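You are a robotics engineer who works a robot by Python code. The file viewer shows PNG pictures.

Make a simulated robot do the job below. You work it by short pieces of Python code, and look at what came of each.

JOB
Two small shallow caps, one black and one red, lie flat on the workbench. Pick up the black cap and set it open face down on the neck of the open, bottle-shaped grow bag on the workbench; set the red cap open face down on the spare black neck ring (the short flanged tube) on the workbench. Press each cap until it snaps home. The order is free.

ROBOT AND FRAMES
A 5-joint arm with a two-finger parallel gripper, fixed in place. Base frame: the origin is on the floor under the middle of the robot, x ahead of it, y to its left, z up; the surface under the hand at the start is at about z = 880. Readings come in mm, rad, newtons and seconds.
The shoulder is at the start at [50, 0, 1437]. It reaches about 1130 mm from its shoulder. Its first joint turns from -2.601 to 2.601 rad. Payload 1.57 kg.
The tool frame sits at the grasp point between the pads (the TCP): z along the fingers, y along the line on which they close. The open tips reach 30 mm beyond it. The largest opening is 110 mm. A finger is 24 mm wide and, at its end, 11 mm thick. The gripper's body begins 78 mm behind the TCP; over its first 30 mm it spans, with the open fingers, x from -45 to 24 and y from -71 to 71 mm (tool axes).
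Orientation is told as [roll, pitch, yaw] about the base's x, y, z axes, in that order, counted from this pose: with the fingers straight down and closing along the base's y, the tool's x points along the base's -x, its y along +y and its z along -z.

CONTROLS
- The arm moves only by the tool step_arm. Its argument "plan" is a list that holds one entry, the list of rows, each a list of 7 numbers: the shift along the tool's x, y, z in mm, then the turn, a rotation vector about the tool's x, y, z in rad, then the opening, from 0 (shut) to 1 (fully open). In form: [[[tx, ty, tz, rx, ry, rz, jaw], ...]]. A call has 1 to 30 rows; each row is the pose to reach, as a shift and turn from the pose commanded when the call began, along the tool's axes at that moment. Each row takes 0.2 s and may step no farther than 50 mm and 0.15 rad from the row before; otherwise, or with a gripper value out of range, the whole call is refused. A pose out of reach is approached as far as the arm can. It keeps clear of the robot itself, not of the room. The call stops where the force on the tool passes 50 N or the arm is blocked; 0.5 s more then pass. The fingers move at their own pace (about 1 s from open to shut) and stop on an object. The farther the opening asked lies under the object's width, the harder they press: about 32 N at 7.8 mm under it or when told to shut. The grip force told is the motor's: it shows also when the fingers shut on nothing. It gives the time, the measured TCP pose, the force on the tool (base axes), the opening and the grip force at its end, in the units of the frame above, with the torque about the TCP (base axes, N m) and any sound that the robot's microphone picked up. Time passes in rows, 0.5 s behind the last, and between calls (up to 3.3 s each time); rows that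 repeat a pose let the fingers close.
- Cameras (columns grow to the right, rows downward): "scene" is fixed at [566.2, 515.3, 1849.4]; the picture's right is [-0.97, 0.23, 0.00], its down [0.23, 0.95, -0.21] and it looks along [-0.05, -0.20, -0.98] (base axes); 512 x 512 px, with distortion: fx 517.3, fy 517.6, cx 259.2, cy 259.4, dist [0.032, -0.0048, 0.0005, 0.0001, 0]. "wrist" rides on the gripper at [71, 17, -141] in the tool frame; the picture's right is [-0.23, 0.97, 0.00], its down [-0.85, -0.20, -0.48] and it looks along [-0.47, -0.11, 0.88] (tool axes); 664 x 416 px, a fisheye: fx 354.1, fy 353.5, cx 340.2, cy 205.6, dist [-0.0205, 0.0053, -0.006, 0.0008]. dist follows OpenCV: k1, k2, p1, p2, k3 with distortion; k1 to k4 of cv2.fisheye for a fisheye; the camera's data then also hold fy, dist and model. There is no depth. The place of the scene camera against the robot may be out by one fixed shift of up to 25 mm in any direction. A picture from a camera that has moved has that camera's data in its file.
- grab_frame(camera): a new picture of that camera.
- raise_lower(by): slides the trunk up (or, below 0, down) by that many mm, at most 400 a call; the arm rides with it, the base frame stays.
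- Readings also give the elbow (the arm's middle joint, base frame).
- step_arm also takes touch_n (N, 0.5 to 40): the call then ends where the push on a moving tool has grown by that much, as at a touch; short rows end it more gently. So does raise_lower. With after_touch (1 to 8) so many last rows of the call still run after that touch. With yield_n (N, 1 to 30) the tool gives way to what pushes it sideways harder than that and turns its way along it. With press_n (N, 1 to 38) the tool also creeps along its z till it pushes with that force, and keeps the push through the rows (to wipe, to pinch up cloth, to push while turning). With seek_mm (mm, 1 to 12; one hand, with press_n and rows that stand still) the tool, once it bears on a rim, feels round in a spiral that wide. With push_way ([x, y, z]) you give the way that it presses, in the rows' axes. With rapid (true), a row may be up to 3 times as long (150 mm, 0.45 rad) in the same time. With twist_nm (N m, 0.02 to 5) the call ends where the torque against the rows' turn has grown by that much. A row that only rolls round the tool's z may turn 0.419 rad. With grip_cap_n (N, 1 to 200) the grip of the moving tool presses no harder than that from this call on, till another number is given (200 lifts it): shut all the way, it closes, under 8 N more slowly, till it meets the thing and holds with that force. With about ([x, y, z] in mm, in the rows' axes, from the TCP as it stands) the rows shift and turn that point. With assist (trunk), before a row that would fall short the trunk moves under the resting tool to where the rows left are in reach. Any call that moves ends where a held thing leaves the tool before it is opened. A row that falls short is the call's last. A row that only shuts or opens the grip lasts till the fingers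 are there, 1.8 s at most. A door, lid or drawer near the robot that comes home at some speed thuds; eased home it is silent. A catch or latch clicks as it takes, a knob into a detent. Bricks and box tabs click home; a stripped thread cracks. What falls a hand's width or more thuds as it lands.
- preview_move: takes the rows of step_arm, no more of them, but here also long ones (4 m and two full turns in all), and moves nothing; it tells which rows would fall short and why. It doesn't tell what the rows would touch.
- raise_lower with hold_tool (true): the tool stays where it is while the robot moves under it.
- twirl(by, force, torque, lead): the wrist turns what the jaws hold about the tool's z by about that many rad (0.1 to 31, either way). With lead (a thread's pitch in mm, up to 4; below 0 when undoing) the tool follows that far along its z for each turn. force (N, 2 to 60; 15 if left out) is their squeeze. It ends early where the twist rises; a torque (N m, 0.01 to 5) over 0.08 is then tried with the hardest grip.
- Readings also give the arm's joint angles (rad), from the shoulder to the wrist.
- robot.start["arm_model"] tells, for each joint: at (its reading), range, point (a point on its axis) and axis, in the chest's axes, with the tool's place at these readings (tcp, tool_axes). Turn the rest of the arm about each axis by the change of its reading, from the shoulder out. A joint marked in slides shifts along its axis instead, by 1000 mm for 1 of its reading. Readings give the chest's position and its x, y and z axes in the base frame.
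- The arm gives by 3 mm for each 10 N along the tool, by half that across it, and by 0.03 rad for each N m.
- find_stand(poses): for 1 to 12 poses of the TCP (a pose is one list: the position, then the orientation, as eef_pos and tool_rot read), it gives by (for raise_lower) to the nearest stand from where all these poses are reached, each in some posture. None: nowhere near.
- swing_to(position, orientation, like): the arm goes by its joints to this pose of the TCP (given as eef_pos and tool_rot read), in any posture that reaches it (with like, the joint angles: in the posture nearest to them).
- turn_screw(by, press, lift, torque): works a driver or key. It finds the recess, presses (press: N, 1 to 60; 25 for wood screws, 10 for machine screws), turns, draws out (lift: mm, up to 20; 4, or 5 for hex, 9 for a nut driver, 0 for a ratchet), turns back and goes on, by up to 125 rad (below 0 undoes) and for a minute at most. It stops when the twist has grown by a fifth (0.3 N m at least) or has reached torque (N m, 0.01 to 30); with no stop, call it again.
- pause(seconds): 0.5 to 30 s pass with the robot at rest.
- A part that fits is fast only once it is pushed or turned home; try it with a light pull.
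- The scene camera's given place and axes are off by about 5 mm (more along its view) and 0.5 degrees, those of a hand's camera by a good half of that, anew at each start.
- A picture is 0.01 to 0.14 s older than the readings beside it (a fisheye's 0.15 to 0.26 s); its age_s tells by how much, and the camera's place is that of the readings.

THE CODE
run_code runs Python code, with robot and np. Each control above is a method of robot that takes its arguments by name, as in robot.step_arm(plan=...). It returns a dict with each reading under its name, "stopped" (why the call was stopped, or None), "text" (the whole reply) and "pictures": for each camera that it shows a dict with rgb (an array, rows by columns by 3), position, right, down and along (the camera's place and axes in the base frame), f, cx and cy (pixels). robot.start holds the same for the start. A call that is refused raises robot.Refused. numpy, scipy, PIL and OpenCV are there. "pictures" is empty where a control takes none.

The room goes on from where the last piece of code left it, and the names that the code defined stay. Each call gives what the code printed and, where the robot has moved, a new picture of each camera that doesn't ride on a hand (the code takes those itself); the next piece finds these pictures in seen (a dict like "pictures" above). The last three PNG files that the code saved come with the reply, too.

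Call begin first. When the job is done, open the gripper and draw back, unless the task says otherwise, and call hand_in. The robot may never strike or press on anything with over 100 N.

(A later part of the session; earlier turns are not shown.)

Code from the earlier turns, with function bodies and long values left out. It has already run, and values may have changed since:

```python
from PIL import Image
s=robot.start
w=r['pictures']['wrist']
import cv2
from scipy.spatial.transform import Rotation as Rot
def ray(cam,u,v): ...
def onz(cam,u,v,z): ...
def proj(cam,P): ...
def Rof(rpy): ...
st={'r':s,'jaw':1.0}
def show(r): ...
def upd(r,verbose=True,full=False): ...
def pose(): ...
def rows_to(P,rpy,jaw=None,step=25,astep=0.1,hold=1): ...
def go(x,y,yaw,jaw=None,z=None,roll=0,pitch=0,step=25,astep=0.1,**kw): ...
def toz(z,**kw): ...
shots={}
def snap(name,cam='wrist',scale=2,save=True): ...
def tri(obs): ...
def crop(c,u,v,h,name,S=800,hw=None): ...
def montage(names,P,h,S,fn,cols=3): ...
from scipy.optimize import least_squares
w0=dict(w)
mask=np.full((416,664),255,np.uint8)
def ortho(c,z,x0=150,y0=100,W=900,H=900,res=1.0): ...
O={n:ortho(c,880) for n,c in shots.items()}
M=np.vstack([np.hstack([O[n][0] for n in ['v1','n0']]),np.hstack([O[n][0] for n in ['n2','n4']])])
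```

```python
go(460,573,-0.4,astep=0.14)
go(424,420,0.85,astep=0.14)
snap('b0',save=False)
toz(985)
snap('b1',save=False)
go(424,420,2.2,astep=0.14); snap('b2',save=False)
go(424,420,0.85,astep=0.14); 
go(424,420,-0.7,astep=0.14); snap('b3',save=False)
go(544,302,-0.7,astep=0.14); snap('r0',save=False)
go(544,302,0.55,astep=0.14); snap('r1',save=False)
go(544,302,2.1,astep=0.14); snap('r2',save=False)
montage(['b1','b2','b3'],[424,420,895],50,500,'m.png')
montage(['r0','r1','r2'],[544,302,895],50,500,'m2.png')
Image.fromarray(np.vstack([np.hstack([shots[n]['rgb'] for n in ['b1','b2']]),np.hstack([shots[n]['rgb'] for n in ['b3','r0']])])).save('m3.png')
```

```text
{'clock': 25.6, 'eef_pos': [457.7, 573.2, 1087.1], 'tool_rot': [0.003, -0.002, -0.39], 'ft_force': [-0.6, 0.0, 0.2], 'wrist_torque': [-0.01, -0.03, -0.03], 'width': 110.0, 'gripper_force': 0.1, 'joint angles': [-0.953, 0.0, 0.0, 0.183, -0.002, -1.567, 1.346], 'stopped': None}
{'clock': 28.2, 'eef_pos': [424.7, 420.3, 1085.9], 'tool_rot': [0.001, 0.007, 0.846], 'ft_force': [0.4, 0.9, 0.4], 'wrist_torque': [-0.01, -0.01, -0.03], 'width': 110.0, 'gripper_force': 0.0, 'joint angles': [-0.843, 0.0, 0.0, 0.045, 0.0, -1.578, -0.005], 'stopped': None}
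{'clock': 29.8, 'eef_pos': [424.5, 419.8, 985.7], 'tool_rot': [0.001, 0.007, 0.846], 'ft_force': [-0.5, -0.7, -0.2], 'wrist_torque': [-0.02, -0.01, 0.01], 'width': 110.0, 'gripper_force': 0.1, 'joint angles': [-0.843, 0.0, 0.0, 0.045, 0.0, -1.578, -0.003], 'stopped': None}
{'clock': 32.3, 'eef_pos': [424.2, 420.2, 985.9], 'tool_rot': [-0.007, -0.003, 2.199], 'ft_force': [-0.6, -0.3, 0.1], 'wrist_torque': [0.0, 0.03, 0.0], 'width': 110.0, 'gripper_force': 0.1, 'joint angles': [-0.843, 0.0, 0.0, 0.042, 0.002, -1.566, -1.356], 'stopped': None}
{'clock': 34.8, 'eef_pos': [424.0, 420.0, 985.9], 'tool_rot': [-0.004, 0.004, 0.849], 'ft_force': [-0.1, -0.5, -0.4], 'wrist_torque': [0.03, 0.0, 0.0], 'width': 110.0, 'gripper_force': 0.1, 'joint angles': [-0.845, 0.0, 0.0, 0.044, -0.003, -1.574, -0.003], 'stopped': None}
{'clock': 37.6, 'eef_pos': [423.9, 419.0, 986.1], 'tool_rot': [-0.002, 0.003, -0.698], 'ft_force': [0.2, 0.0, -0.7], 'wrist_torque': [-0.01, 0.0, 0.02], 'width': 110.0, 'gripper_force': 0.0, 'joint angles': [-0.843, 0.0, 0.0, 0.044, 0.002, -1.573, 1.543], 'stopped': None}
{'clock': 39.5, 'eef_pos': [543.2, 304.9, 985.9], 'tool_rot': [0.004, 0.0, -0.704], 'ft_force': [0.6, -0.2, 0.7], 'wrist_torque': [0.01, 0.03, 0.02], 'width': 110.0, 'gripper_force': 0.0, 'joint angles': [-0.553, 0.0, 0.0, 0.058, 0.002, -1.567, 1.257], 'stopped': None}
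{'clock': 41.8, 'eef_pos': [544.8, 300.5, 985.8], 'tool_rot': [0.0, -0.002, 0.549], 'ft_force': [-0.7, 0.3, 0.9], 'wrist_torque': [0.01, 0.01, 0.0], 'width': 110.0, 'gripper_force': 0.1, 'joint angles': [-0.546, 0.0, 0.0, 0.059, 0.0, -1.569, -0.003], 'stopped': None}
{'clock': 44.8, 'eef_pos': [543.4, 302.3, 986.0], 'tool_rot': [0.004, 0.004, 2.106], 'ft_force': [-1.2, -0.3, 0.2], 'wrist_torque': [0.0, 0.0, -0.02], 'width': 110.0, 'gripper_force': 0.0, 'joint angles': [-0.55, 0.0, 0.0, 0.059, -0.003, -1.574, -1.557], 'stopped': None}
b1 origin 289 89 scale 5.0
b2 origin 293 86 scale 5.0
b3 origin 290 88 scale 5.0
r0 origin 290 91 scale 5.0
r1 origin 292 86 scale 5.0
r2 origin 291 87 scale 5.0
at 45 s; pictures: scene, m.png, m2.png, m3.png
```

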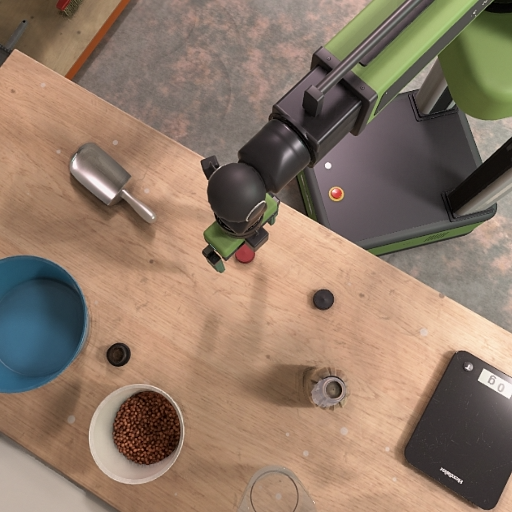

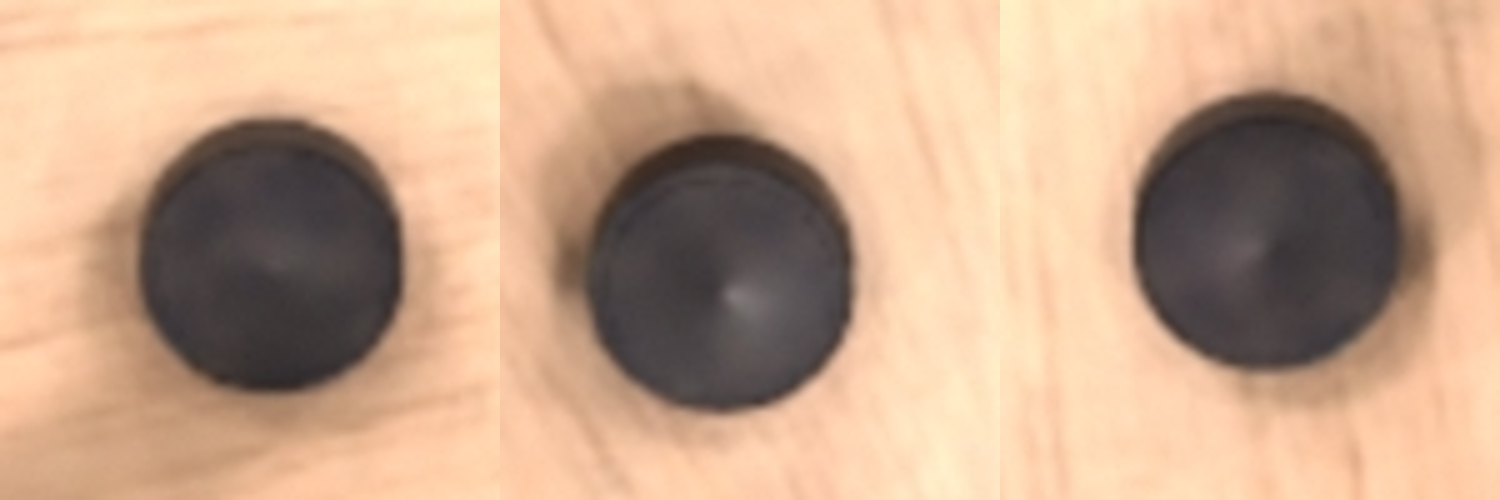

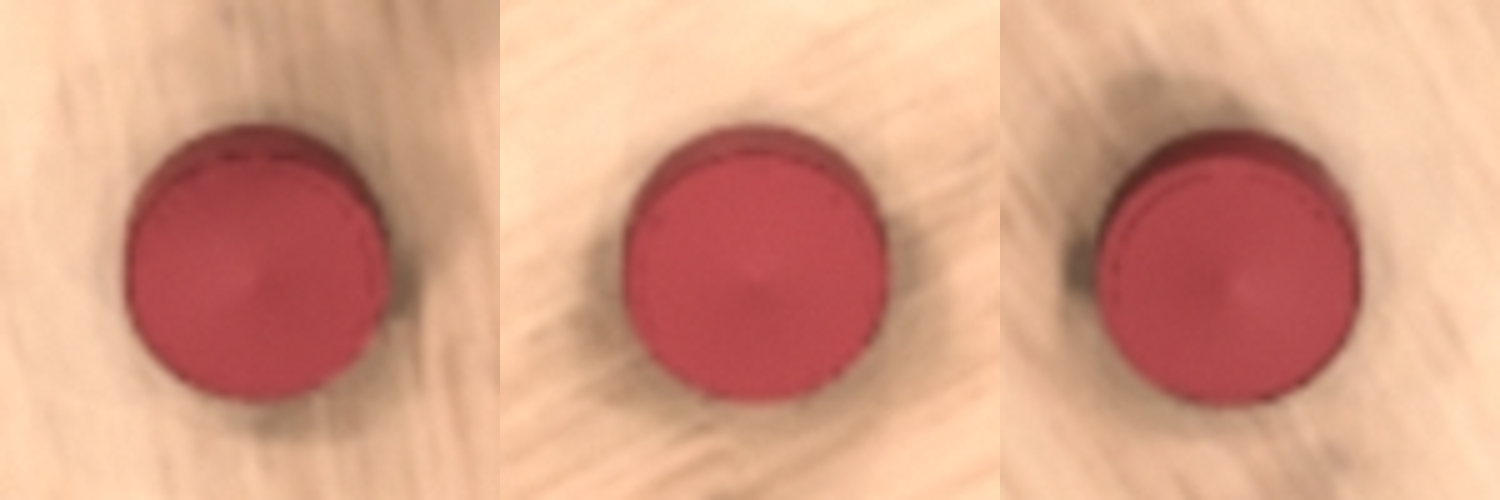

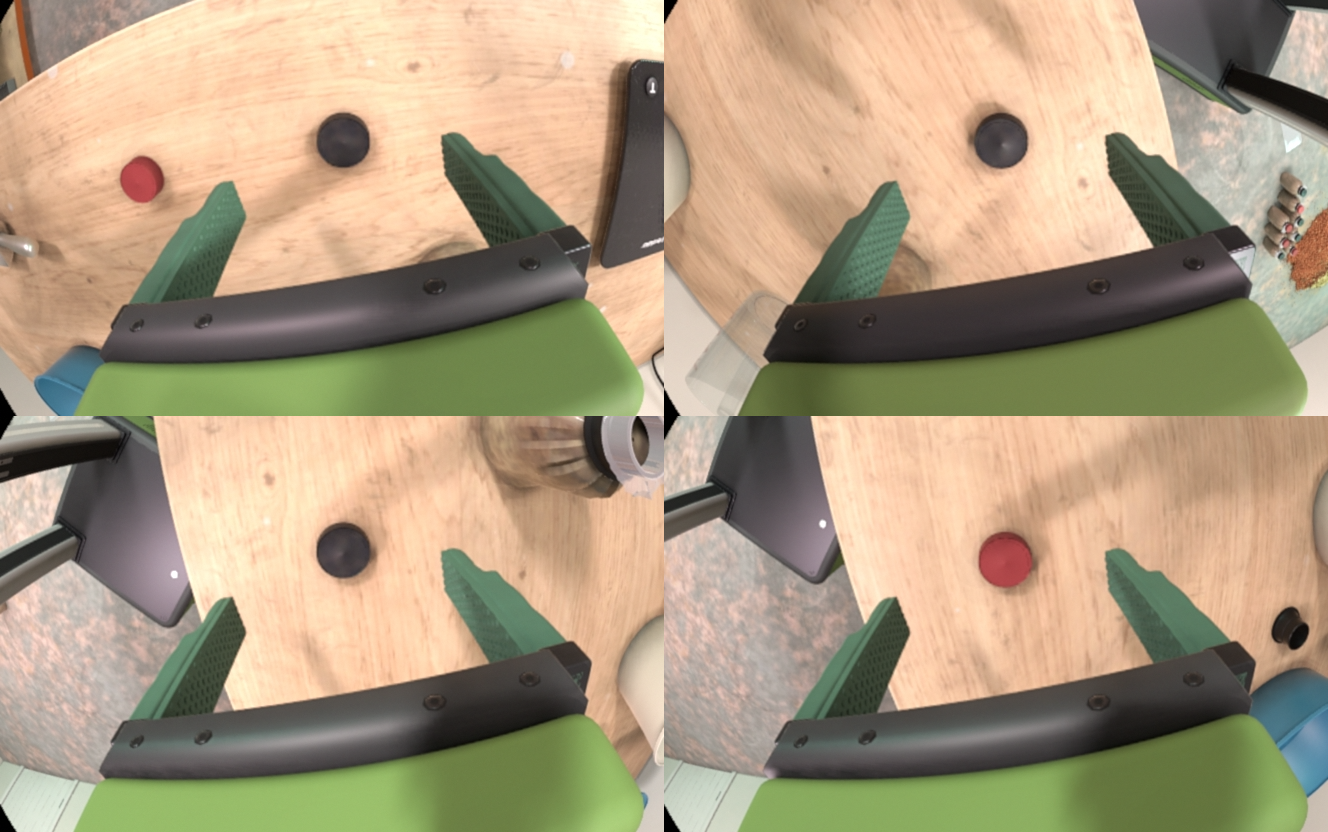

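```python
go(544,302,0.55,astep=0.14)
toz(1100)
go(700,380,0.5,astep=0.14); snap('g0',save=False)
go(812,429,0.5,astep=0.14); snap('g1',save=False)
go(812,429,-0.9,astep=0.14); snap('g2',save=False)
go(812,429,0.5,astep=0.14)
go(812,429,2.0,astep=0.14); snap('g3',save=False)
montage(['g0','g1','g2','g3'],[812,429,895],40,500,'m.png',cols=2)
Image.fromarray(np.vstack([np.hstack([shots[n]['rgb'] for n in ['g0','g1']]),np.hstack([shots[n]['rgb'] for n in ['g2','g3']])])).save('m3.png')
```

```text
{'clock': 47.6, 'eef_pos': [543.3, 302.6, 986.0], 'tool_rot': [-0.001, -0.001, 0.544], 'ft_force': [0.5, -0.5, -0.4], 'wrist_torque': [-0.04, 0.01, -0.01], 'width': 110.0, 'gripper_force': 0.1, 'joint angles': [-0.548, 0.0, 0.0, 0.059, 0.0, -1.569, 0.003], 'stopped': None}
{'clock': 49.4, 'eef_pos': [544.2, 302.0, 1099.5], 'tool_rot': [-0.001, -0.003, 0.546], 'ft_force': [-0.8, 0.1, -0.5], 'wrist_torque': [0.02, 0.03, 0.0], 'width': 110.0, 'gripper_force': 0.1, 'joint angles': [-0.548, 0.0, 0.0, 0.059, 0.0, -1.569, 0.002], 'stopped': None}
{'clock': 51.2, 'eef_pos': [701.3, 379.4, 1100.1], 'tool_rot': [-0.003, 0.005, 0.504], 'ft_force': [0.3, -0.3, 0.2], 'wrist_torque': [0.0, -0.01, 0.01], 'width': 110.0, 'gripper_force': 0.1, 'joint angles': [-0.529, 0.0, 0.0, 0.234, -0.002, -1.576, 0.024], 'stopped': None}
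{'clock': 52.8, 'eef_pos': [810.4, 429.5, 1099.3], 'tool_rot': [0.005, -0.003, 0.499], 'ft_force': [-0.3, -0.4, -0.3], 'wrist_torque': [-0.02, 0.0, 0.04], 'width': 110.0, 'gripper_force': 0.0, 'joint angles': [-0.511, 0.0, 0.0, 0.353, 0.005, -1.569, 0.016], 'stopped': None}
{'clock': 55.3, 'eef_pos': [812.6, 428.3, 1099.3], 'tool_rot': [0.001, 0.003, -0.904], 'ft_force': [0.1, -0.3, 0.1], 'wrist_torque': [0.03, -0.01, 0.06], 'width': 110.0, 'gripper_force': 0.0, 'joint angles': [-0.511, 0.0, 0.0, 0.354, 0.003, -1.569, 1.414], 'stopped': None}
{'clock': 57.9, 'eef_pos': [810.8, 427.8, 1099.7], 'tool_rot': [0.005, 0.001, 0.499], 'ft_force': [-0.6, 0.2, -0.1], 'wrist_torque': [0.04, -0.03, 0.01], 'width': 110.0, 'gripper_force': 0.1, 'joint angles': [-0.511, 0.0, 0.0, 0.354, 0.005, -1.573, 0.012], 'stopped': None}
{'clock': 60.7, 'eef_pos': [812.1, 431.2, 1100.8], 'tool_rot': [-0.001, 0.003, 2.006], 'ft_force': [-0.5, -1.0, 0.8], 'wrist_torque': [0.0, -0.01, -0.01], 'width': 110.0, 'gripper_force': 0.0, 'joint angles': [-0.515, 0.0, 0.0, 0.356, -0.003, -1.571, -1.491], 'stopped': None}
g0 origin 315 171 scale 6.25
g1 origin 299 66 scale 6.25
g2 origin 299 64 scale 6.25
g3 origin 302 62 scale 6.25
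at 61 s; pictures: scene, m.png, m3.png
```

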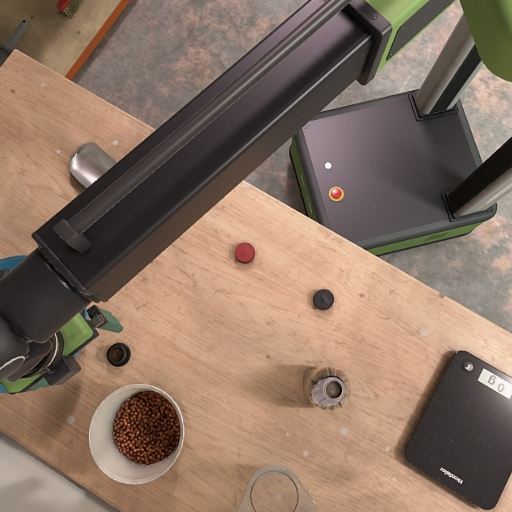

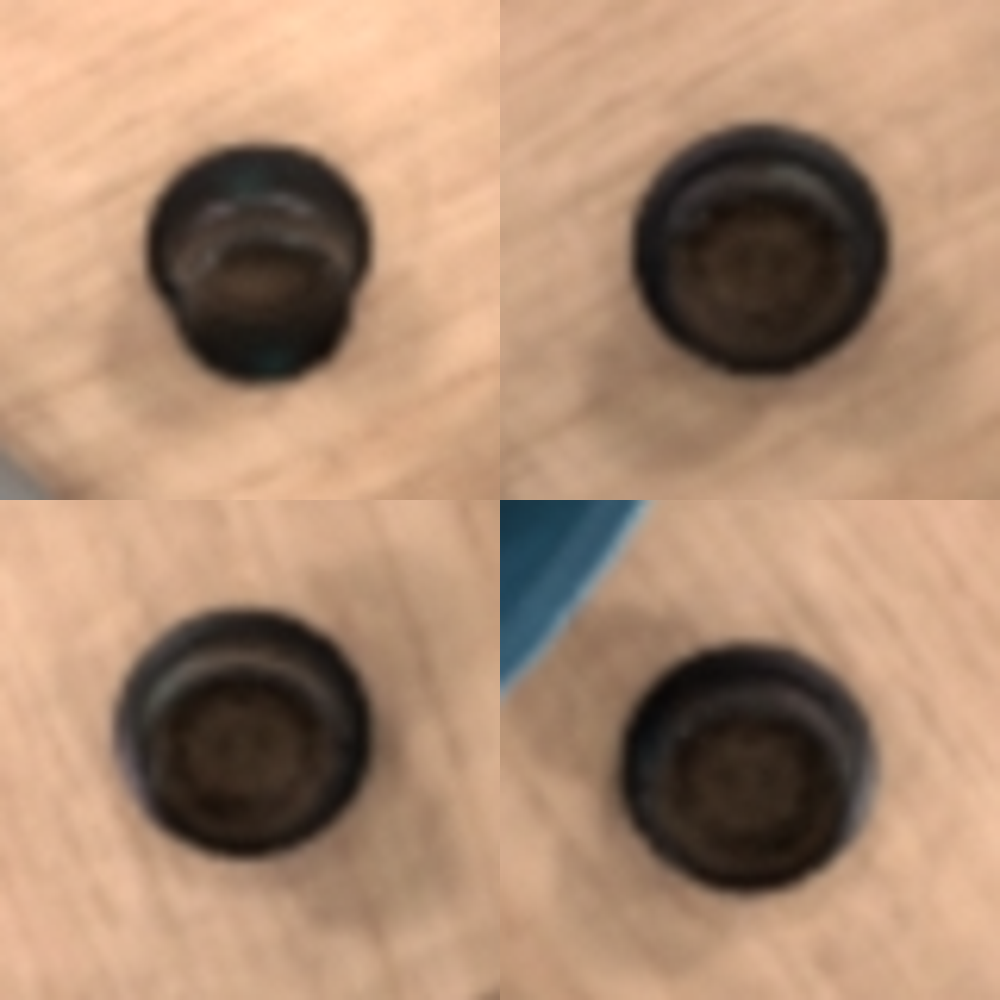

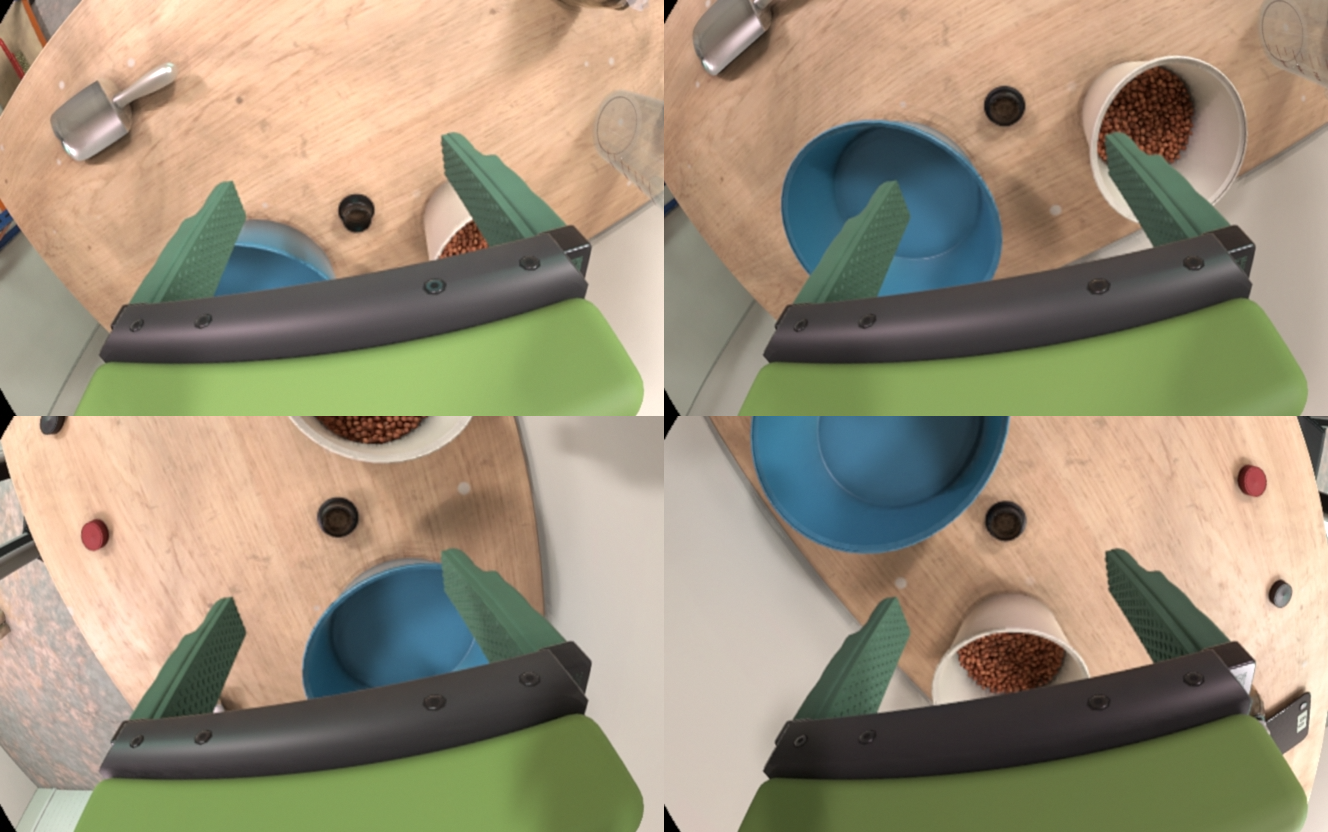

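```python
import time
t0=time.time()
names=list(shots)
# nominal mount
Tn=np.mean([Rof(c['rpy']).T@(np.array(c['position'])-c['tcp']) for c in shots.values()],0)
def Rc(c): return np.stack([c['right'],c['down'],c['along']],1)
Rn=Rot.from_matrix([Rof(c['rpy']).T@Rc(c) for c in shots.values()]).mean().as_matrix()
print(Tn,Rn)
def toolpose(c):
    Ra=Rot.from_matrix([Rof(c['rpy']),Rc(c)@Rn.T]).mean().as_matrix()
    pa=0.5*(c['tcp']+np.array(c['position'])-Rc(c)@Rn.T@Tn)
    return pa,Ra
X0,Y0,WW,HH=200,50,850,800
def woodmask(rgb):
    hsv=cv2.cvtColor(rgb,cv2.COLOR_RGB2HSV)
    m=((hsv[...,0]>=5)&(hsv[...,0]<=22)&(hsv[...,1]>35)&(hsv[...,1]<140)&(hsv[...,2]>120)).astype(np.uint8)
    m=cv2.morphologyEx(m,cv2.MORPH_CLOSE,np.ones((9,9),np.uint8))
    return m
def prep(c,z):
    im,m=ortho(c,z,X0,Y0,WW,HH)
    m=(m>0)&(woodmask(im)>0)
    xs,ys=np.meshgrid(X0+np.arange(WW),Y0+np.arange(HH))
    p=np.array(c['position'])
    m&=np.hypot(xs-p[0],ys-p[1])<1.2*(p[2]-z)
    # mask out bag, jug, tub
    for (x,y,zt,r) in [(460,573,1030,42),(545,740,1060,85),(775,568,1010,85)]:
        for zz in np.linspace(z,zt,8):
            k=(p[2]-z)/(p[2]-zz)
            m&=np.hypot(xs-(p[0]+(x-p[0])*k),ys-(p[1]+(y-p[1])*k))>r*k
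    g=np.log(im.astype(np.float32)[...,2]+10)
    g=cv2.GaussianBlur(g,(0,0),1.0)-cv2.GaussianBlur(g,(0,0),5)
    return g,cv2.erode(m.astype(np.uint8),np.ones((41,41),np.uint8))
PP={n:prep(shots[n],880) for n in names}
def matchpair(a,b,PP,S=12,hp=18,z=880,cams=None):
    cams=cams or shots
    ga,ma=PP[a];gb,mb=PP[b];out=[]
    for y in range(35,HH-35,22):
        for x in range(35,WW-35,22):
            if not(ma[y,x] and mb[y,x]): continue
            T=ga[y-hp:y+hp+1,x-hp:x+hp+1];I=gb[y-hp-S:y+hp+S+1,x-hp-S:x+hp+S+1]
            r=cv2.matchTemplate(I,T,cv2.TM_CCOEFF_NORMED)
            j,i=np.unravel_index(r.argmax(),r.shape)
            if r[j,i]<0.75 or min(i,j)<1 or max(i,j)>2*S-1: continue
            H=np.array([[r[j,i+1]+r[j,i-1]-2*r[j,i],(r[j+1,i+1]+r[j-1,i-1]-r[j+1,i-1]-r[j-1,i+1])/4],[0,r[j+1,i]+r[j-1,i]-2*r[j,i]]]);H[1,0]=H[0,1]
            if np.linalg.eigvalsh(-H)[0]<0.02: continue
            d=-np.linalg.solve(H,[(r[j,i+1]-r[j,i-1])/2,(r[j+1,i]-r[j-1,i])/2])
            if np.abs(d).max()>1: continue
            out.append([X0+x,Y0+y,X0+x+i-S+d[0],Y0+y+j-S+d[1]])
    if len(out)<4: return None
    out=np.array(out)
    res=[]
    for n,xy in ((a,out[:,:2]),(b,out[:,2:])):
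        c=cams[n];D=np.c_[xy,np.full(len(xy),z)]-np.array(c['position'])
        D=D@Rc(c);res.append(D/np.linalg.norm(D,axis=1)[:,None])
    return res,out
MT={}
for i,a in enumerate(names):
    for b in names[i+1:]:
        m=matchpair(a,b,PP)
        if m: MT[a,b]=m
print(len(MT),sum(len(m[1]) for m in MT.values()),time.time()-t0)
print({n:sum(len(m[1]) for k,m in MT.items() if n in k) for n in names})
```

```text
[  71.22160831   16.66354157 -141.21735917] [[-2.27152847e-01 -8.54987485e-01 -4.66259568e-01]
 [ 9.73859119e-01 -1.99438109e-01 -1.08732962e-01]
 [-2.46045032e-05 -4.78770134e-01  8.77940293e-01]]
182 7197 27.101792335510254
{'v1': 1470, 'v2': 1484, 'v3': 1200, 'n0': 1087, 'n1': 214, 'n2': 622, 'n3': 1075, 'n4': 129, 'n5': 384, 'w0': 781, 'b0': 854, 'b1': 318, 'b2': 452, 'b3': 155, 'r0': 427, 'r1': 362, 'r2': 561, 'g0': 939, 'g1': 279, 'g2': 909, 'g3': 692}
at 61 s; pictures: none, as the robot has not moved
```

```python
def BA(names,MT,x0=None):
    TP={n:toolpose(shots[n]) for n in names}
    idx={n:i for i,n in enumerate(names)}
    IA=[];IB=[];DA=[];DB=[]
    rng=np.random.default_rng(0)
    for (a,b),(res,out) in MT.items():
        k=rng.permutation(len(out))[:25]
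        IA+= [idx[a]]*len(k);IB+=[idx[b]]*len(k);DA.append(res[0][k]);DB.append(res[1][k])
    IA=np.array(IA);IB=np.array(IB);DA=np.vstack(DA);DB=np.vstack(DB)
    Ps=np.array([TP[n][0] for n in names]);Rs=np.array([TP[n][1] for n in names])
    def cams(x):
        Tm=Tn+x[:3];Rm=Rot.from_rotvec(x[3:6]/1000).as_matrix()@Rn
        d=x[7:].reshape(-1,6)
        Rt=Rot.from_rotvec(d[:,3:]/1000).as_matrix()@Rs
        return Ps+d[:,:3]+Rt@Tm,Rt@Rm
    def f(x):
        C,R=cams(x);z=880+x[6]
        da=np.einsum('nij,nj->ni',R[IA],DA);db=np.einsum('nij,nj->ni',R[IB],DB)
        pa=C[IA]+da*((z-C[IA,2])/da[:,2])[:,None];pb=C[IB]+db*((z-C[IB,2])/db[:,2])[:,None]
        e=(pa-pb)[:,:2]/0.6
        e=e/np.sqrt(np.sqrt(1+(e**2).sum(1)/1.0))[:,None]
        d=x[7:].reshape(-1,6)
        return np.r_[e.ravel(),x[:3]/3,x[3:6]/6,x[6]/10,(d[:,:3]/0.6).ravel(),(d[:,3:]/2).ravel()]
    r=least_squares(f,np.zeros(7+6*len(names)) if x0 is None else x0,max_nfev=30)
    C,R=cams(r.x)
    cov=np.linalg.inv(r.jac.T@r.jac)
    print('mount',r.x[:7].round(2),'sd',np.sqrt(np.diag(cov))[:7].round(2),'med res',np.median(np.abs(r.fun[:2*len(IA)]))*.6)
    out={}
    for n,i in idx.items():
        c=dict(shots[n]);c['position']=C[i];c['right']=R[i][:,0];c['down']=R[i][:,1];c['along']=R[i][:,2];out[n]=c
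    return r.x,out
xb,cal=BA(names,MT)
for n,d in zip(names,xb[7:].reshape(-1,6)): print(n,d.round(1))
```

```text
mount [ 0.56  1.05  1.12 -1.16  5.76 -4.34  0.55] sd [0.2  0.18 2.86 0.48 0.52 0.92 2.88] med res 0.10665542136653201
v1 [  3.4  -1.8  -0.4   1.2  -3.5 -14.6]
v2 [0.6 0.2 0.2 0.2 0.4 0.2]
v3 [-0.5 -0.2  4.3  1.1 -0.2  0.2]
n0 [-0.6  0.8 -0.3 -6.   1.1  0.2]
n1 [ -1.    0.   -0.9  -0.5   5.8 -12.2]
n2 [ 0.  -0.5 -1.   1.   0.  -9.8]
n3 [ 0.1  0.5  0.6 -0.8  0.1 20. ]
n4 [ 0.4 -0.3  0.1  0.3 -0.3 11.9]
n5 [-0.4 -0.2  0.1  0.1  1.2 13.3]
w0 [ 0.4  0.6 -0.2  1.3 -1.5 -0. ]
b0 [ 0.1  0.1 -0.1 -0.1 -0.6  3. ]
b1 [ 1.1  0.3  2.  -0.5 -0.   1.3]
b2 [-0.7 -0.1  0.1 -1.8  0.8 -8.7]
b3 [-0.1  0.3 -0.2 -1.6  0.3 16.1]
r0 [-1.4  1.4 -0.4  0.2  3.1  0.8]
r1 [  0.3  -0.   -1.1   1.   -0.6 -12.2]
r2 [  0.3  -0.5  -0.8   0.3   0.7 -13.2]
g0 [-2.1 -0.6 -0.8  0.1  2.3  2.3]
g1 [-0.7 -0.2 -0.3 -0.2  0.8 -0.8]
g2 [ 0.6  0.2  0.4  1.1  0.2 11.6]
g3 [ 0.2 -0.2 -1.3  1.7 -0.1 -9.1]
at 61 s; pictures: none, as the robot has not moved
```

```python
from scipy.ndimage import map_coordinates
ZT=880+xb[6]
def silhouette(c,P,rmax,thr=None,chan=0,n=72):
    u,v=proj(c,P)[0]
    g=c['rgb'][...,chan].astype(float)
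    pts=[]
    for a in np.linspace(0,2*np.pi,n,endpoint=False):
        rr=np.arange(3,rmax,0.1)
        val=map_coordinates(g,[v+rr*np.sin(a),u+rr*np.cos(a)],order=3,mode='nearest') if False else map_coordinates(g,[v+rr*np.sin(a),u+rr*np.cos(a)],order=1,mode='nearest')
        d=val[10:]-val[:-10]
        k=d.argmax()
        lo=val[max(k+5-25,0)];hi=val[min(k+5+25,len(val)-1)]
        seg=val[max(k-15,0):k+26]; j=np.argmax(seg>(lo+hi)/2)+max(k-15,0)
        pts.append([u+rr[j]*np.cos(a),v+rr[j]*np.sin(a)])
    return np.array(pts)
def rays(c,pts): return np.array([ray(c,u,v) for u,v in pts])
def sil_dist(C,D,x,y,segs):
    # segs: list of (z0,z1,r); signed distance of rays to union of cylinders (in horizontal plane)
    best=None
    for z0,z1,r in segs:
        a=C[:2]+D[:,:2]*((z0-C[2])/D[:,2])[:,None]-[x,y]
        b=C[:2]+D[:,:2]*((z1-C[2])/D[:,2])[:,None]-[x,y]
        t=np.clip(-(a*(b-a)).sum(1)/(((b-a)**2).sum(1)+1e-9),0,1)
        d=np.linalg.norm(a+t[:,None]*(b-a),axis=1)-r
        best=d if best is None else np.minimum(best,d)
    return best
def fitsil(cams,P,model,x0,rmax,chan):
    data=[(np.array(c['position']),rays(c,silhouette(c,P,rm,chan=chan))) for c,rm in zip(cams,rmax)]
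    f=lambda x: np.concatenate([sil_dist(C,D,x[0],x[1],model(x)) for C,D in data])
    r=least_squares(f,x0,loss='soft_l1',f_scale=0.3)
    print(r.x.round(2),'med',np.median(np.abs(r.fun)).round(2))
    return r.x
cap=lambda x:[(x[2],x[3],x[4])]
xblack=fitsil([cal[n] for n in ['b0','b1','b2','b3','v1']],[424,420,890],cap,[424,420,880,893,18],[30,40,40,40,25],0)
xred=fitsil([cal[n] for n in ['r0','r1','r2','b1','v1','n0','g2']],[544,302,890],cap,[544,302,880,893,18],[40,40,40,35,25,25,25],1)
ring=lambda x:[(ZT,ZT+x[2],x[3]),(ZT,x[4],x[5])]
xring=fitsil([cal[n] for n in ['g0','g1','g2','g3','v1','v2','v3','n0','w0']],[812,429,892],ring,[812,429,3,20,905,15],[30,30,30,30,22,22,24,24,24],0)
```

```text
[424.5  423.72 879.09 892.53  18.82] med 0.13
[544.98 303.75 880.52 893.77  18.85] med 0.2
[810.92 431.59   2.54  20.96 904.84  15.24] med 0.18
at 61 s; pictures: none, as the robot has not moved
```

```python
ext={'n0':(288,96,107,368,187,420),'n1':(292,95,68,330,155,392),'n2':(292,94,103,362,120,362),'n3':(289,97,113,375,175,408),'n4':(290,98,148,408,160,393),'n5':(290,95,133,392,123,363)}
th=np.linspace(0,2*np.pi,180)
def circ(x,y,z,r): return np.stack([x+r*np.cos(th),y+r*np.sin(th),np.full(len(th),z)],1)
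def f(x):
    e=[]
    for n,(u0,v0,l,r_,t,b) in ext.items():
        uv=proj(cal[n],circ(*x))
        e+=[uv[:,0].min()-(u0+l/5-.5),uv[:,0].max()-(u0+r_/5-.5),uv[:,1].min()-(v0+t/5-.5),uv[:,1].max()-(v0+b/5-.5)]
    return np.array(e)
r=least_squares(f,[460,573,1020,16]);xneck=r.x;print(xneck.round(2),r.fun.round(1))
from PIL import ImageDraw
def overlay(cams,P,curves,h,S,fn,cols=3):
    ims=[]
    for c in cams:
        u,v=proj(c,P)[0];u=int(round(u));v=int(round(v));k=S/(2*h)
        im=Image.fromarray(c['rgb']).crop((u-h,v-h,u+h,v+h)).resize((S,S),Image.BICUBIC)
        d=ImageDraw.Draw(im)
        for cv,col in curves:
            q=(proj(c,cv)-[u-h,v-h]+0.5)*k
            for a in q[::2]: d.ellipse([a[0]-.8,a[1]-.8,a[0]+.8,a[1]+.8],fill=col)
        ims.append(im)
    rows=(len(ims)+cols-1)//cols
    M=Image.new('RGB',(S*min(cols,len(ims)),S*rows))
    for i,im in enumerate(ims): M.paste(im,((i%cols)*S,(i//cols)*S))
    M.save(fn)
x,y,z,rr=xneck
overlay([cal[n] for n in ['n0','n2','n4','v1','v2','b3']],xneck[:3],[(circ(*xneck),'lime'),(circ(x,y,z-24,21),'cyan')],50,500,'m.png')
# bowl and tub rims
def fitrim(obs,x0):
    def f(x):
        e=[]
        for n,pts in obs.items():
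            for u,v in pts:
                p=onz(cal[n],u,v,x[2]);e.append(np.hypot(p[0]-x[0],p[1]-x[1])-x[3])
        return np.array(e)
    r=least_squares(f,x0);print(r.x.round(1),r.fun.round(1));return r.x
xbowl=fitrim({'g1':[(118,203),(210,120),(338,232),(305,163)],'g3':[(88,15),(205,135),(340,20)],'g2':[(303,250),(410,146)],'w0':[(281,245),(365,176),(453,245)]},[935,370,970,115])
xtub=fitrim({'g1':[(583,130),(505,57),(428,140)],'g2':[(380,46)],'g3':[(347,212),(269,275)],'w0':[(584,105),(528,45),(525,172),(475,112)]},[775,568,1000,78])
for x in (xbowl,xtub):
    d=x[:2]-xring[:2];print('dir',np.arctan2(d[1],d[0]),'gap',np.linalg.norm(d)-x[3])
```

```text
[ 463.62  575.21 1014.38   16.25] [ 0.  -1.3 -0.1  0.8  0.2 -0.8 -0.6  0.2 -0.7 -0.8 -0.4  0.1  0.5 -0.9
 -0.7  0.3 -0.2 -1.  -0.5  0.8 -0.8 -0.9 -0.4  0.3]
[943.6 346.6 963.7 115.2] [ 0.8 -0.4  0.1 -0.5 -0.4 -0.3 -0.3  0.   0.3 -0.4  0.7  0.5]
[777.3 565.6 992.7  73.5] [-0.6 -0.3 -0.1  0.1  1.  -1.2  0.9  0.3  0.5 -0.7]
dir -0.5697265993836476 gap 42.32251101554451
dir 1.8166199605027924 gap 64.6243548571805
at 61 s; pictures: m.png
```

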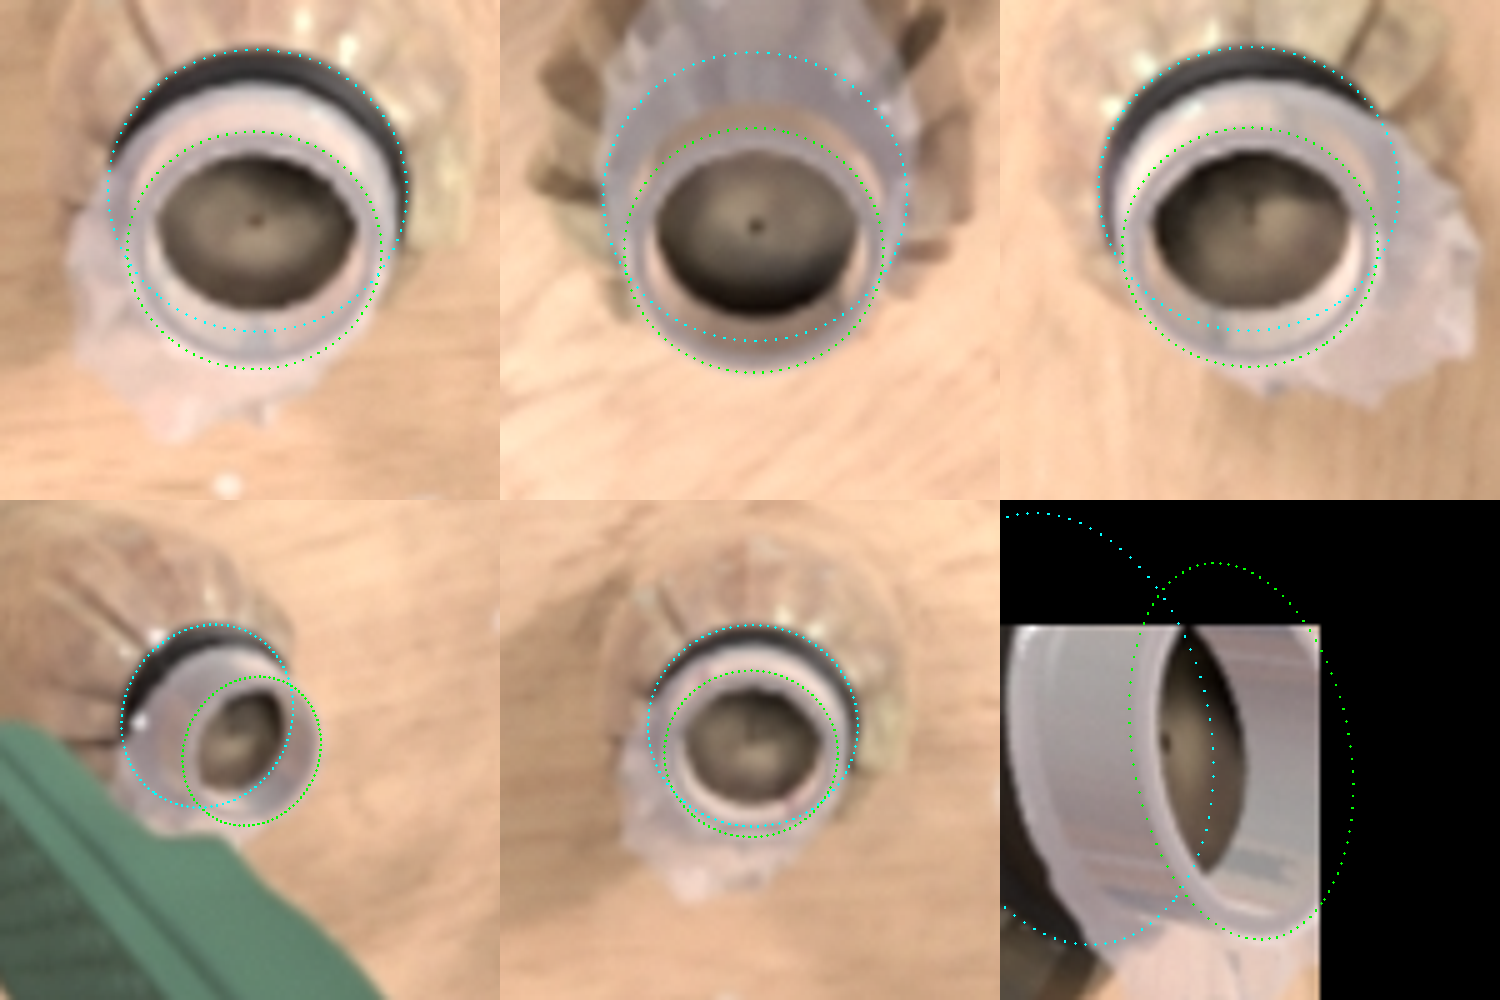

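```python
Tm=Tn+xb[:3];Rm=Rot.from_rotvec(xb[3:6]/1000).as_matrix()@Rn
def calib(c):
    p,R=toolpose(c);c=dict(c);c['position']=p+R@Tm;Q=R@Rm
    c['right'],c['down'],c['along']=Q[:,0],Q[:,1],Q[:,2];c['tp']=p;c['tR']=R
    return c
def look(name,wait=0.6,save=False):
    upd(robot.pause(seconds=wait))
    c=snap(name,save=save);cal[name]=calib(c);return cal[name]
go(424.5,423.7,0.85,jaw=60/110,astep=0.14)
toz(940)
c=look('p0',save=True)
x=fitsil([c],[424.5,423.7,890],lambda x:[(ZT,ZT+13,x[2])],[424,423,18.8],[48],0)
print(c['tp'])
```

```text
{'clock': 64.4, 'eef_pos': [425.7, 425.8, 1099.4], 'tool_rot': [-0.003, -0.001, 0.848], 'ft_force': [0.8, 0.3, -0.3], 'wrist_torque': [-0.02, 0.0, 0.0], 'width': 60.1, 'gripper_force': 0.1, 'joint angles': [-0.848, 0.0, 0.0, 0.047, -0.003, -1.571, 0.0], 'stopped': None}
{'clock': 66.7, 'eef_pos': [424.5, 425.6, 940.5], 'tool_rot': [-0.001, 0.002, 0.85], 'ft_force': [-0.2, 0.1, 0.1], 'wrist_torque': [-0.04, 0.01, 0.02], 'width': 60.1, 'gripper_force': 0.1, 'joint angles': [-0.848, 0.0, 0.0, 0.047, -0.002, -1.573, -0.002], 'stopped': None}
{'clock': 67.2, 'eef_pos': [424.5, 425.7, 940.6], 'tool_rot': [-0.001, 0.002, 0.85], 'ft_force': [0.6, 0.0, 0.4], 'wrist_torque': [-0.02, 0.0, 0.02], 'width': 60.1, 'gripper_force': 0.0, 'joint angles': [-0.848, 0.0, 0.0, 0.047, -0.002, -1.573, -0.002], 'stopped': None}
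[423.84 424.53  18.8 ] med 0.16
[425.12505555 425.47989478 940.52551688]
at 67 s; pictures: scene, p0.png
```

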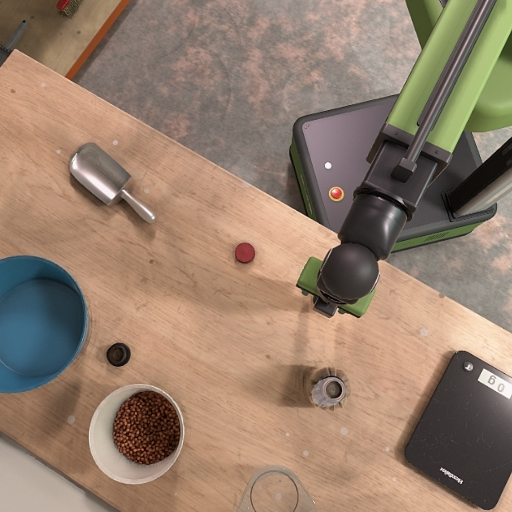

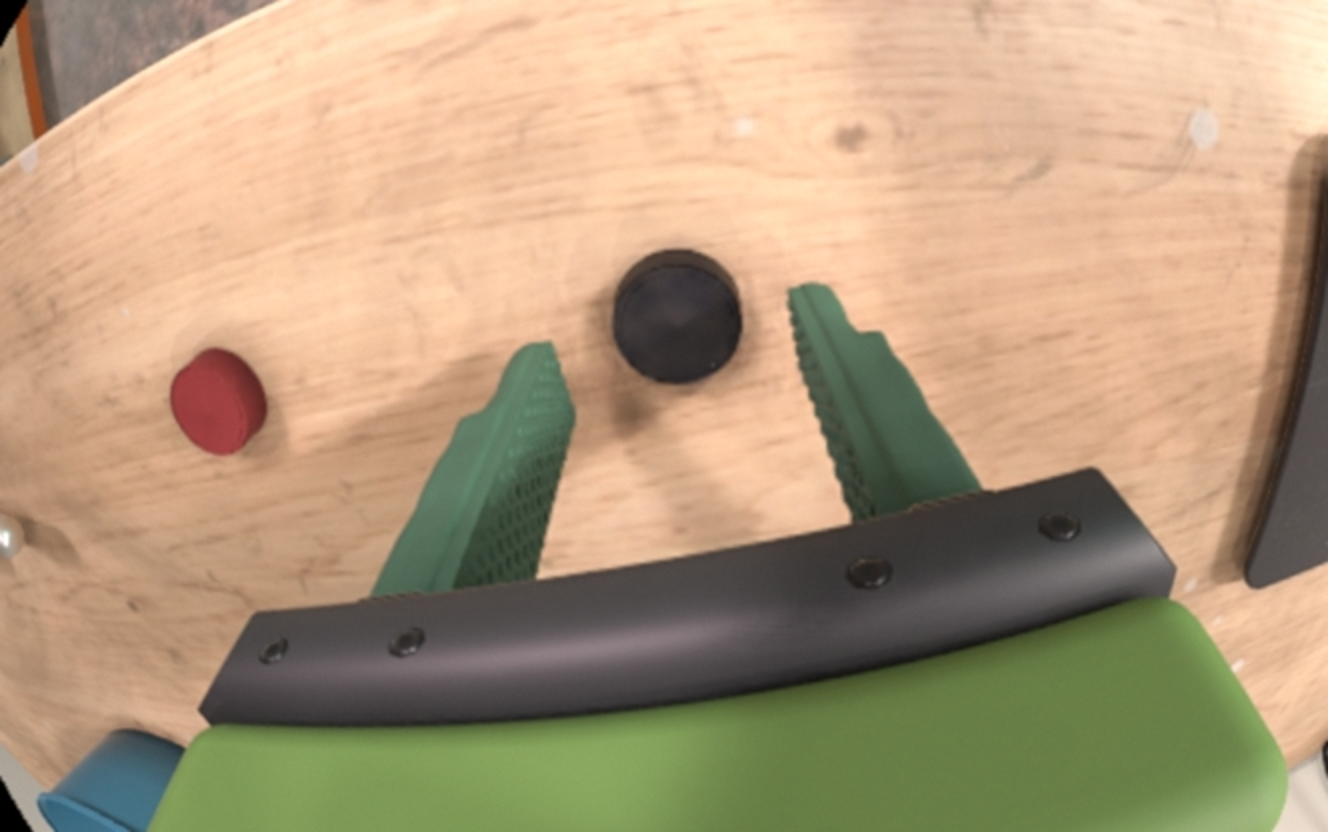

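```python
def T2B(c,pts): return c['tp']+np.atleast_2d(pts)@c['tR'].T
def line(a,b,n=30): return np.linspace(a,b,n)
curves=[]
for sy in (-30,30):
    curves+=[(T2B(c,line([-12,sy,30],[12,sy,30])),'red'),(T2B(c,line([12,sy,30],[12,sy,-10])),'yellow'),(T2B(c,line([-12,sy,30],[-12,sy,-10])),'cyan')]
overlay([c],T2B(c,[0,0,25])[0],curves,100,1000,'m.png')
go(424.1,424.2,0.85)
toz(918)
upd(robot.raise_lower(by=-12,touch_n=2),full=True)
upd(robot.pause(seconds=0.6))
```

```text
{'clock': 68.1, 'eef_pos': [425.3, 423.5, 941.3], 'tool_rot': [-0.001, 0.002, 0.85], 'ft_force': [0.4, 0.6, 0.5], 'wrist_torque': [0.05, 0.02, 0.03], 'width': 60.1, 'gripper_force': 0.0, 'joint angles': [-0.845, 0.0, 0.0, 0.047, -0.002, -1.573, -0.003], 'stopped': None}
{'clock': 69.0, 'eef_pos': [425.3, 423.8, 917.4], 'tool_rot': [-0.001, 0.002, 0.85], 'ft_force': [-0.9, 0.1, 0.7], 'wrist_torque': [0.0, -0.02, 0.04], 'width': 60.1, 'gripper_force': 0.1, 'joint angles': [-0.846, 0.0, 0.0, 0.045, -0.002, -1.573, -0.003], 'stopped': None}
clock: 70.4
eef_pos: [424.8, 423.4, 910.8]
tool_rot: [0.0, 0.001, 0.85]
ft_force: [2.6, 0.9, 10.3]
wrist_torque: [0.06, 0.0, -0.03]
width: 60.0
gripper_force: 0.2
joint angles: [-0.846, 0.0, 0.0, 0.045, 0.0, -1.571, -0.003]
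elbow: [358.6, 348.2, 1144.8]
trunk travel left (down, up): [-643.0, 327.0]
chest position: [-0.1, -0.6, 1146.6]
chest axes: [[1.0, 0.0, 0.0005], [0.0, 1.0, 0.0004], [-0.0005, -0.0004, 1.0]]
stopped: the force on the tool changed by as much as was asked; the commanded pose is now the measured one
{'clock': 71.0, 'eef_pos': [424.8, 423.4, 910.8], 'tool_rot': [0.0, 0.001, 0.85], 'ft_force': [0.7, -0.3, 5.8], 'wrist_torque': [0.07, -0.04, 0.01], 'width': 60.0, 'gripper_force': 0.1, 'joint angles': [-0.846, 0.0, 0.0, 0.045, 0.0, -1.571, -0.003], 'stopped': None}
at 71 s; pictures: scene, m.png
```

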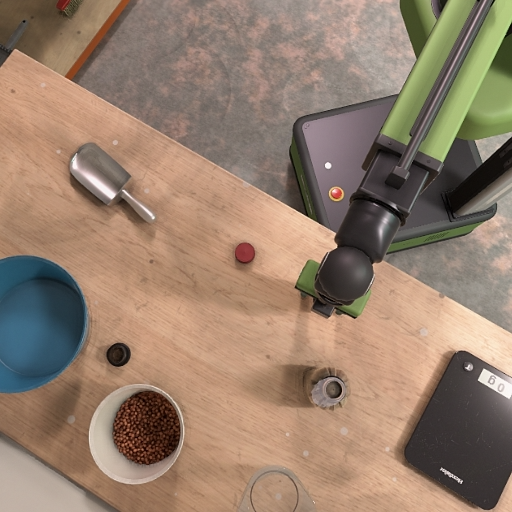

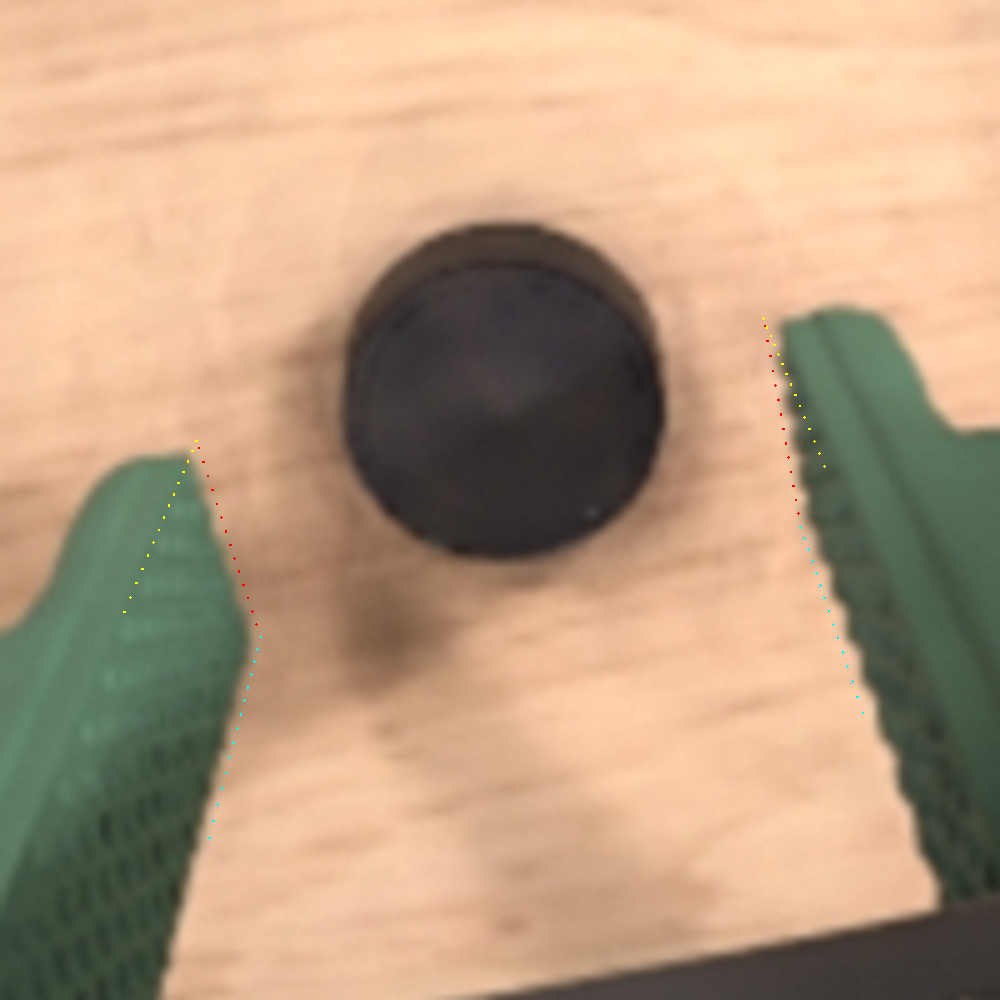

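```python
upd(robot.raise_lower(by=3))
c=look('p1')
print(fitsil([c],[424.5,423.7,890],lambda x:[(ZT,ZT+13,x[2])],[424,423,18.8],[52],0),c['tp'])
```

```text
{'clock': 71.7, 'eef_pos': [424.6, 422.5, 914.1], 'tool_rot': [-0.001, 0.002, 0.85], 'ft_force': [0.4, -0.5, 0.2], 'wrist_torque': [0.03, 0.01, 0.03], 'width': 60.2, 'gripper_force': 0.0, 'joint angles': [-0.846, 0.0, 0.0, 0.045, -0.002, -1.573, -0.002], 'stopped': None}
{'clock': 72.3, 'eef_pos': [424.6, 422.5, 914.1], 'tool_rot': [-0.001, 0.002, 0.85], 'ft_force': [0.1, -0.3, 0.7], 'wrist_torque': [0.01, 0.0, -0.01], 'width': 60.2, 'gripper_force': 0.0, 'joint angles': [-0.846, 0.0, 0.0, 0.045, -0.002, -1.573, -0.002], 'stopped': None}
[424.66 423.45  18.97] med 0.11
[424.66037437 423.4541419   18.96990806] [425.02695936 422.55514467 913.41068024]
at 72 s; pictures: scene
```

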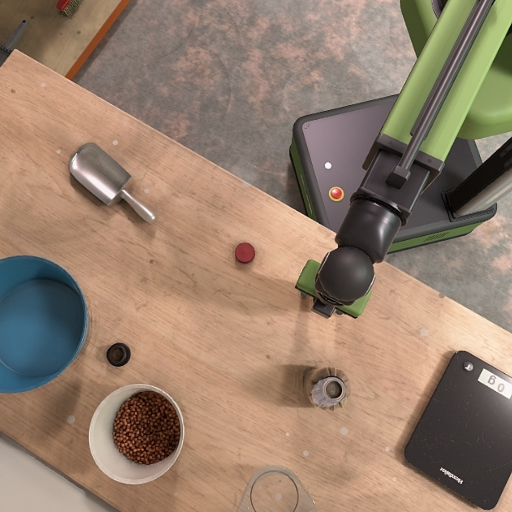

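```python
def jaw(j,n=3,**kw):
    st['jaw']=j
    return upd(robot.step_arm(plan=[[[0,0,0,0,0,0,float(j)]]*n],**kw))
jaw(44/110)
jaw(0,n=6,grip_cap_n=10)
jaw(0,n=4,grip_cap_n=30)
c=look('p2')
def held(c,chan=0,x0=[0,0]):
    # cap silhouette in the tool frame
    pts=silhouette(c,T2B(c,[0,0,26])[0],52,chan=chan)
    return pts
crop(c,340,175,70,'m',S=980)
```

```text
{'clock': 73.2, 'eef_pos': [424.5, 422.6, 914.1], 'tool_rot': [-0.001, 0.002, 0.85], 'ft_force': [0.0, -1.1, -0.1], 'wrist_torque': [0.01, 0.01, 0.01], 'width': 44.1, 'gripper_force': 0.1, 'joint angles': [-0.846, 0.0, 0.0, 0.045, -0.002, -1.573, -0.002], 'stopped': None}
{'clock': 75.2, 'eef_pos': [424.9, 422.5, 914.1], 'tool_rot': [-0.001, 0.002, 0.85], 'ft_force': [0.4, 0.4, 0.5], 'wrist_torque': [-0.01, -0.02, 0.01], 'width': 38.1, 'gripper_force': 8.5, 'joint angles': [-0.846, 0.0, 0.0, 0.045, -0.002, -1.573, -0.003], 'stopped': None}
{'clock': 76.1, 'eef_pos': [424.8, 422.5, 914.1], 'tool_rot': [-0.003, 0.002, 0.85], 'ft_force': [-0.2, -1.0, -0.1], 'wrist_torque': [-0.01, -0.01, -0.01], 'width': 37.4, 'gripper_force': 30.9, 'joint angles': [-0.846, 0.0, 0.0, 0.045, -0.002, -1.573, -0.002], 'stopped': None}
{'clock': 76.7, 'eef_pos': [424.8, 422.5, 914.1], 'tool_rot': [-0.003, 0.002, 0.85], 'ft_force': [0.5, 0.2, -0.5], 'wrist_torque': [0.03, -0.02, 0.01], 'width': 37.4, 'gripper_force': 30.4, 'joint angles': [-0.846, 0.0, 0.0, 0.045, -0.002, -1.573, -0.002], 'stopped': None}
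at 77 s; pictures: scene, m.png
```

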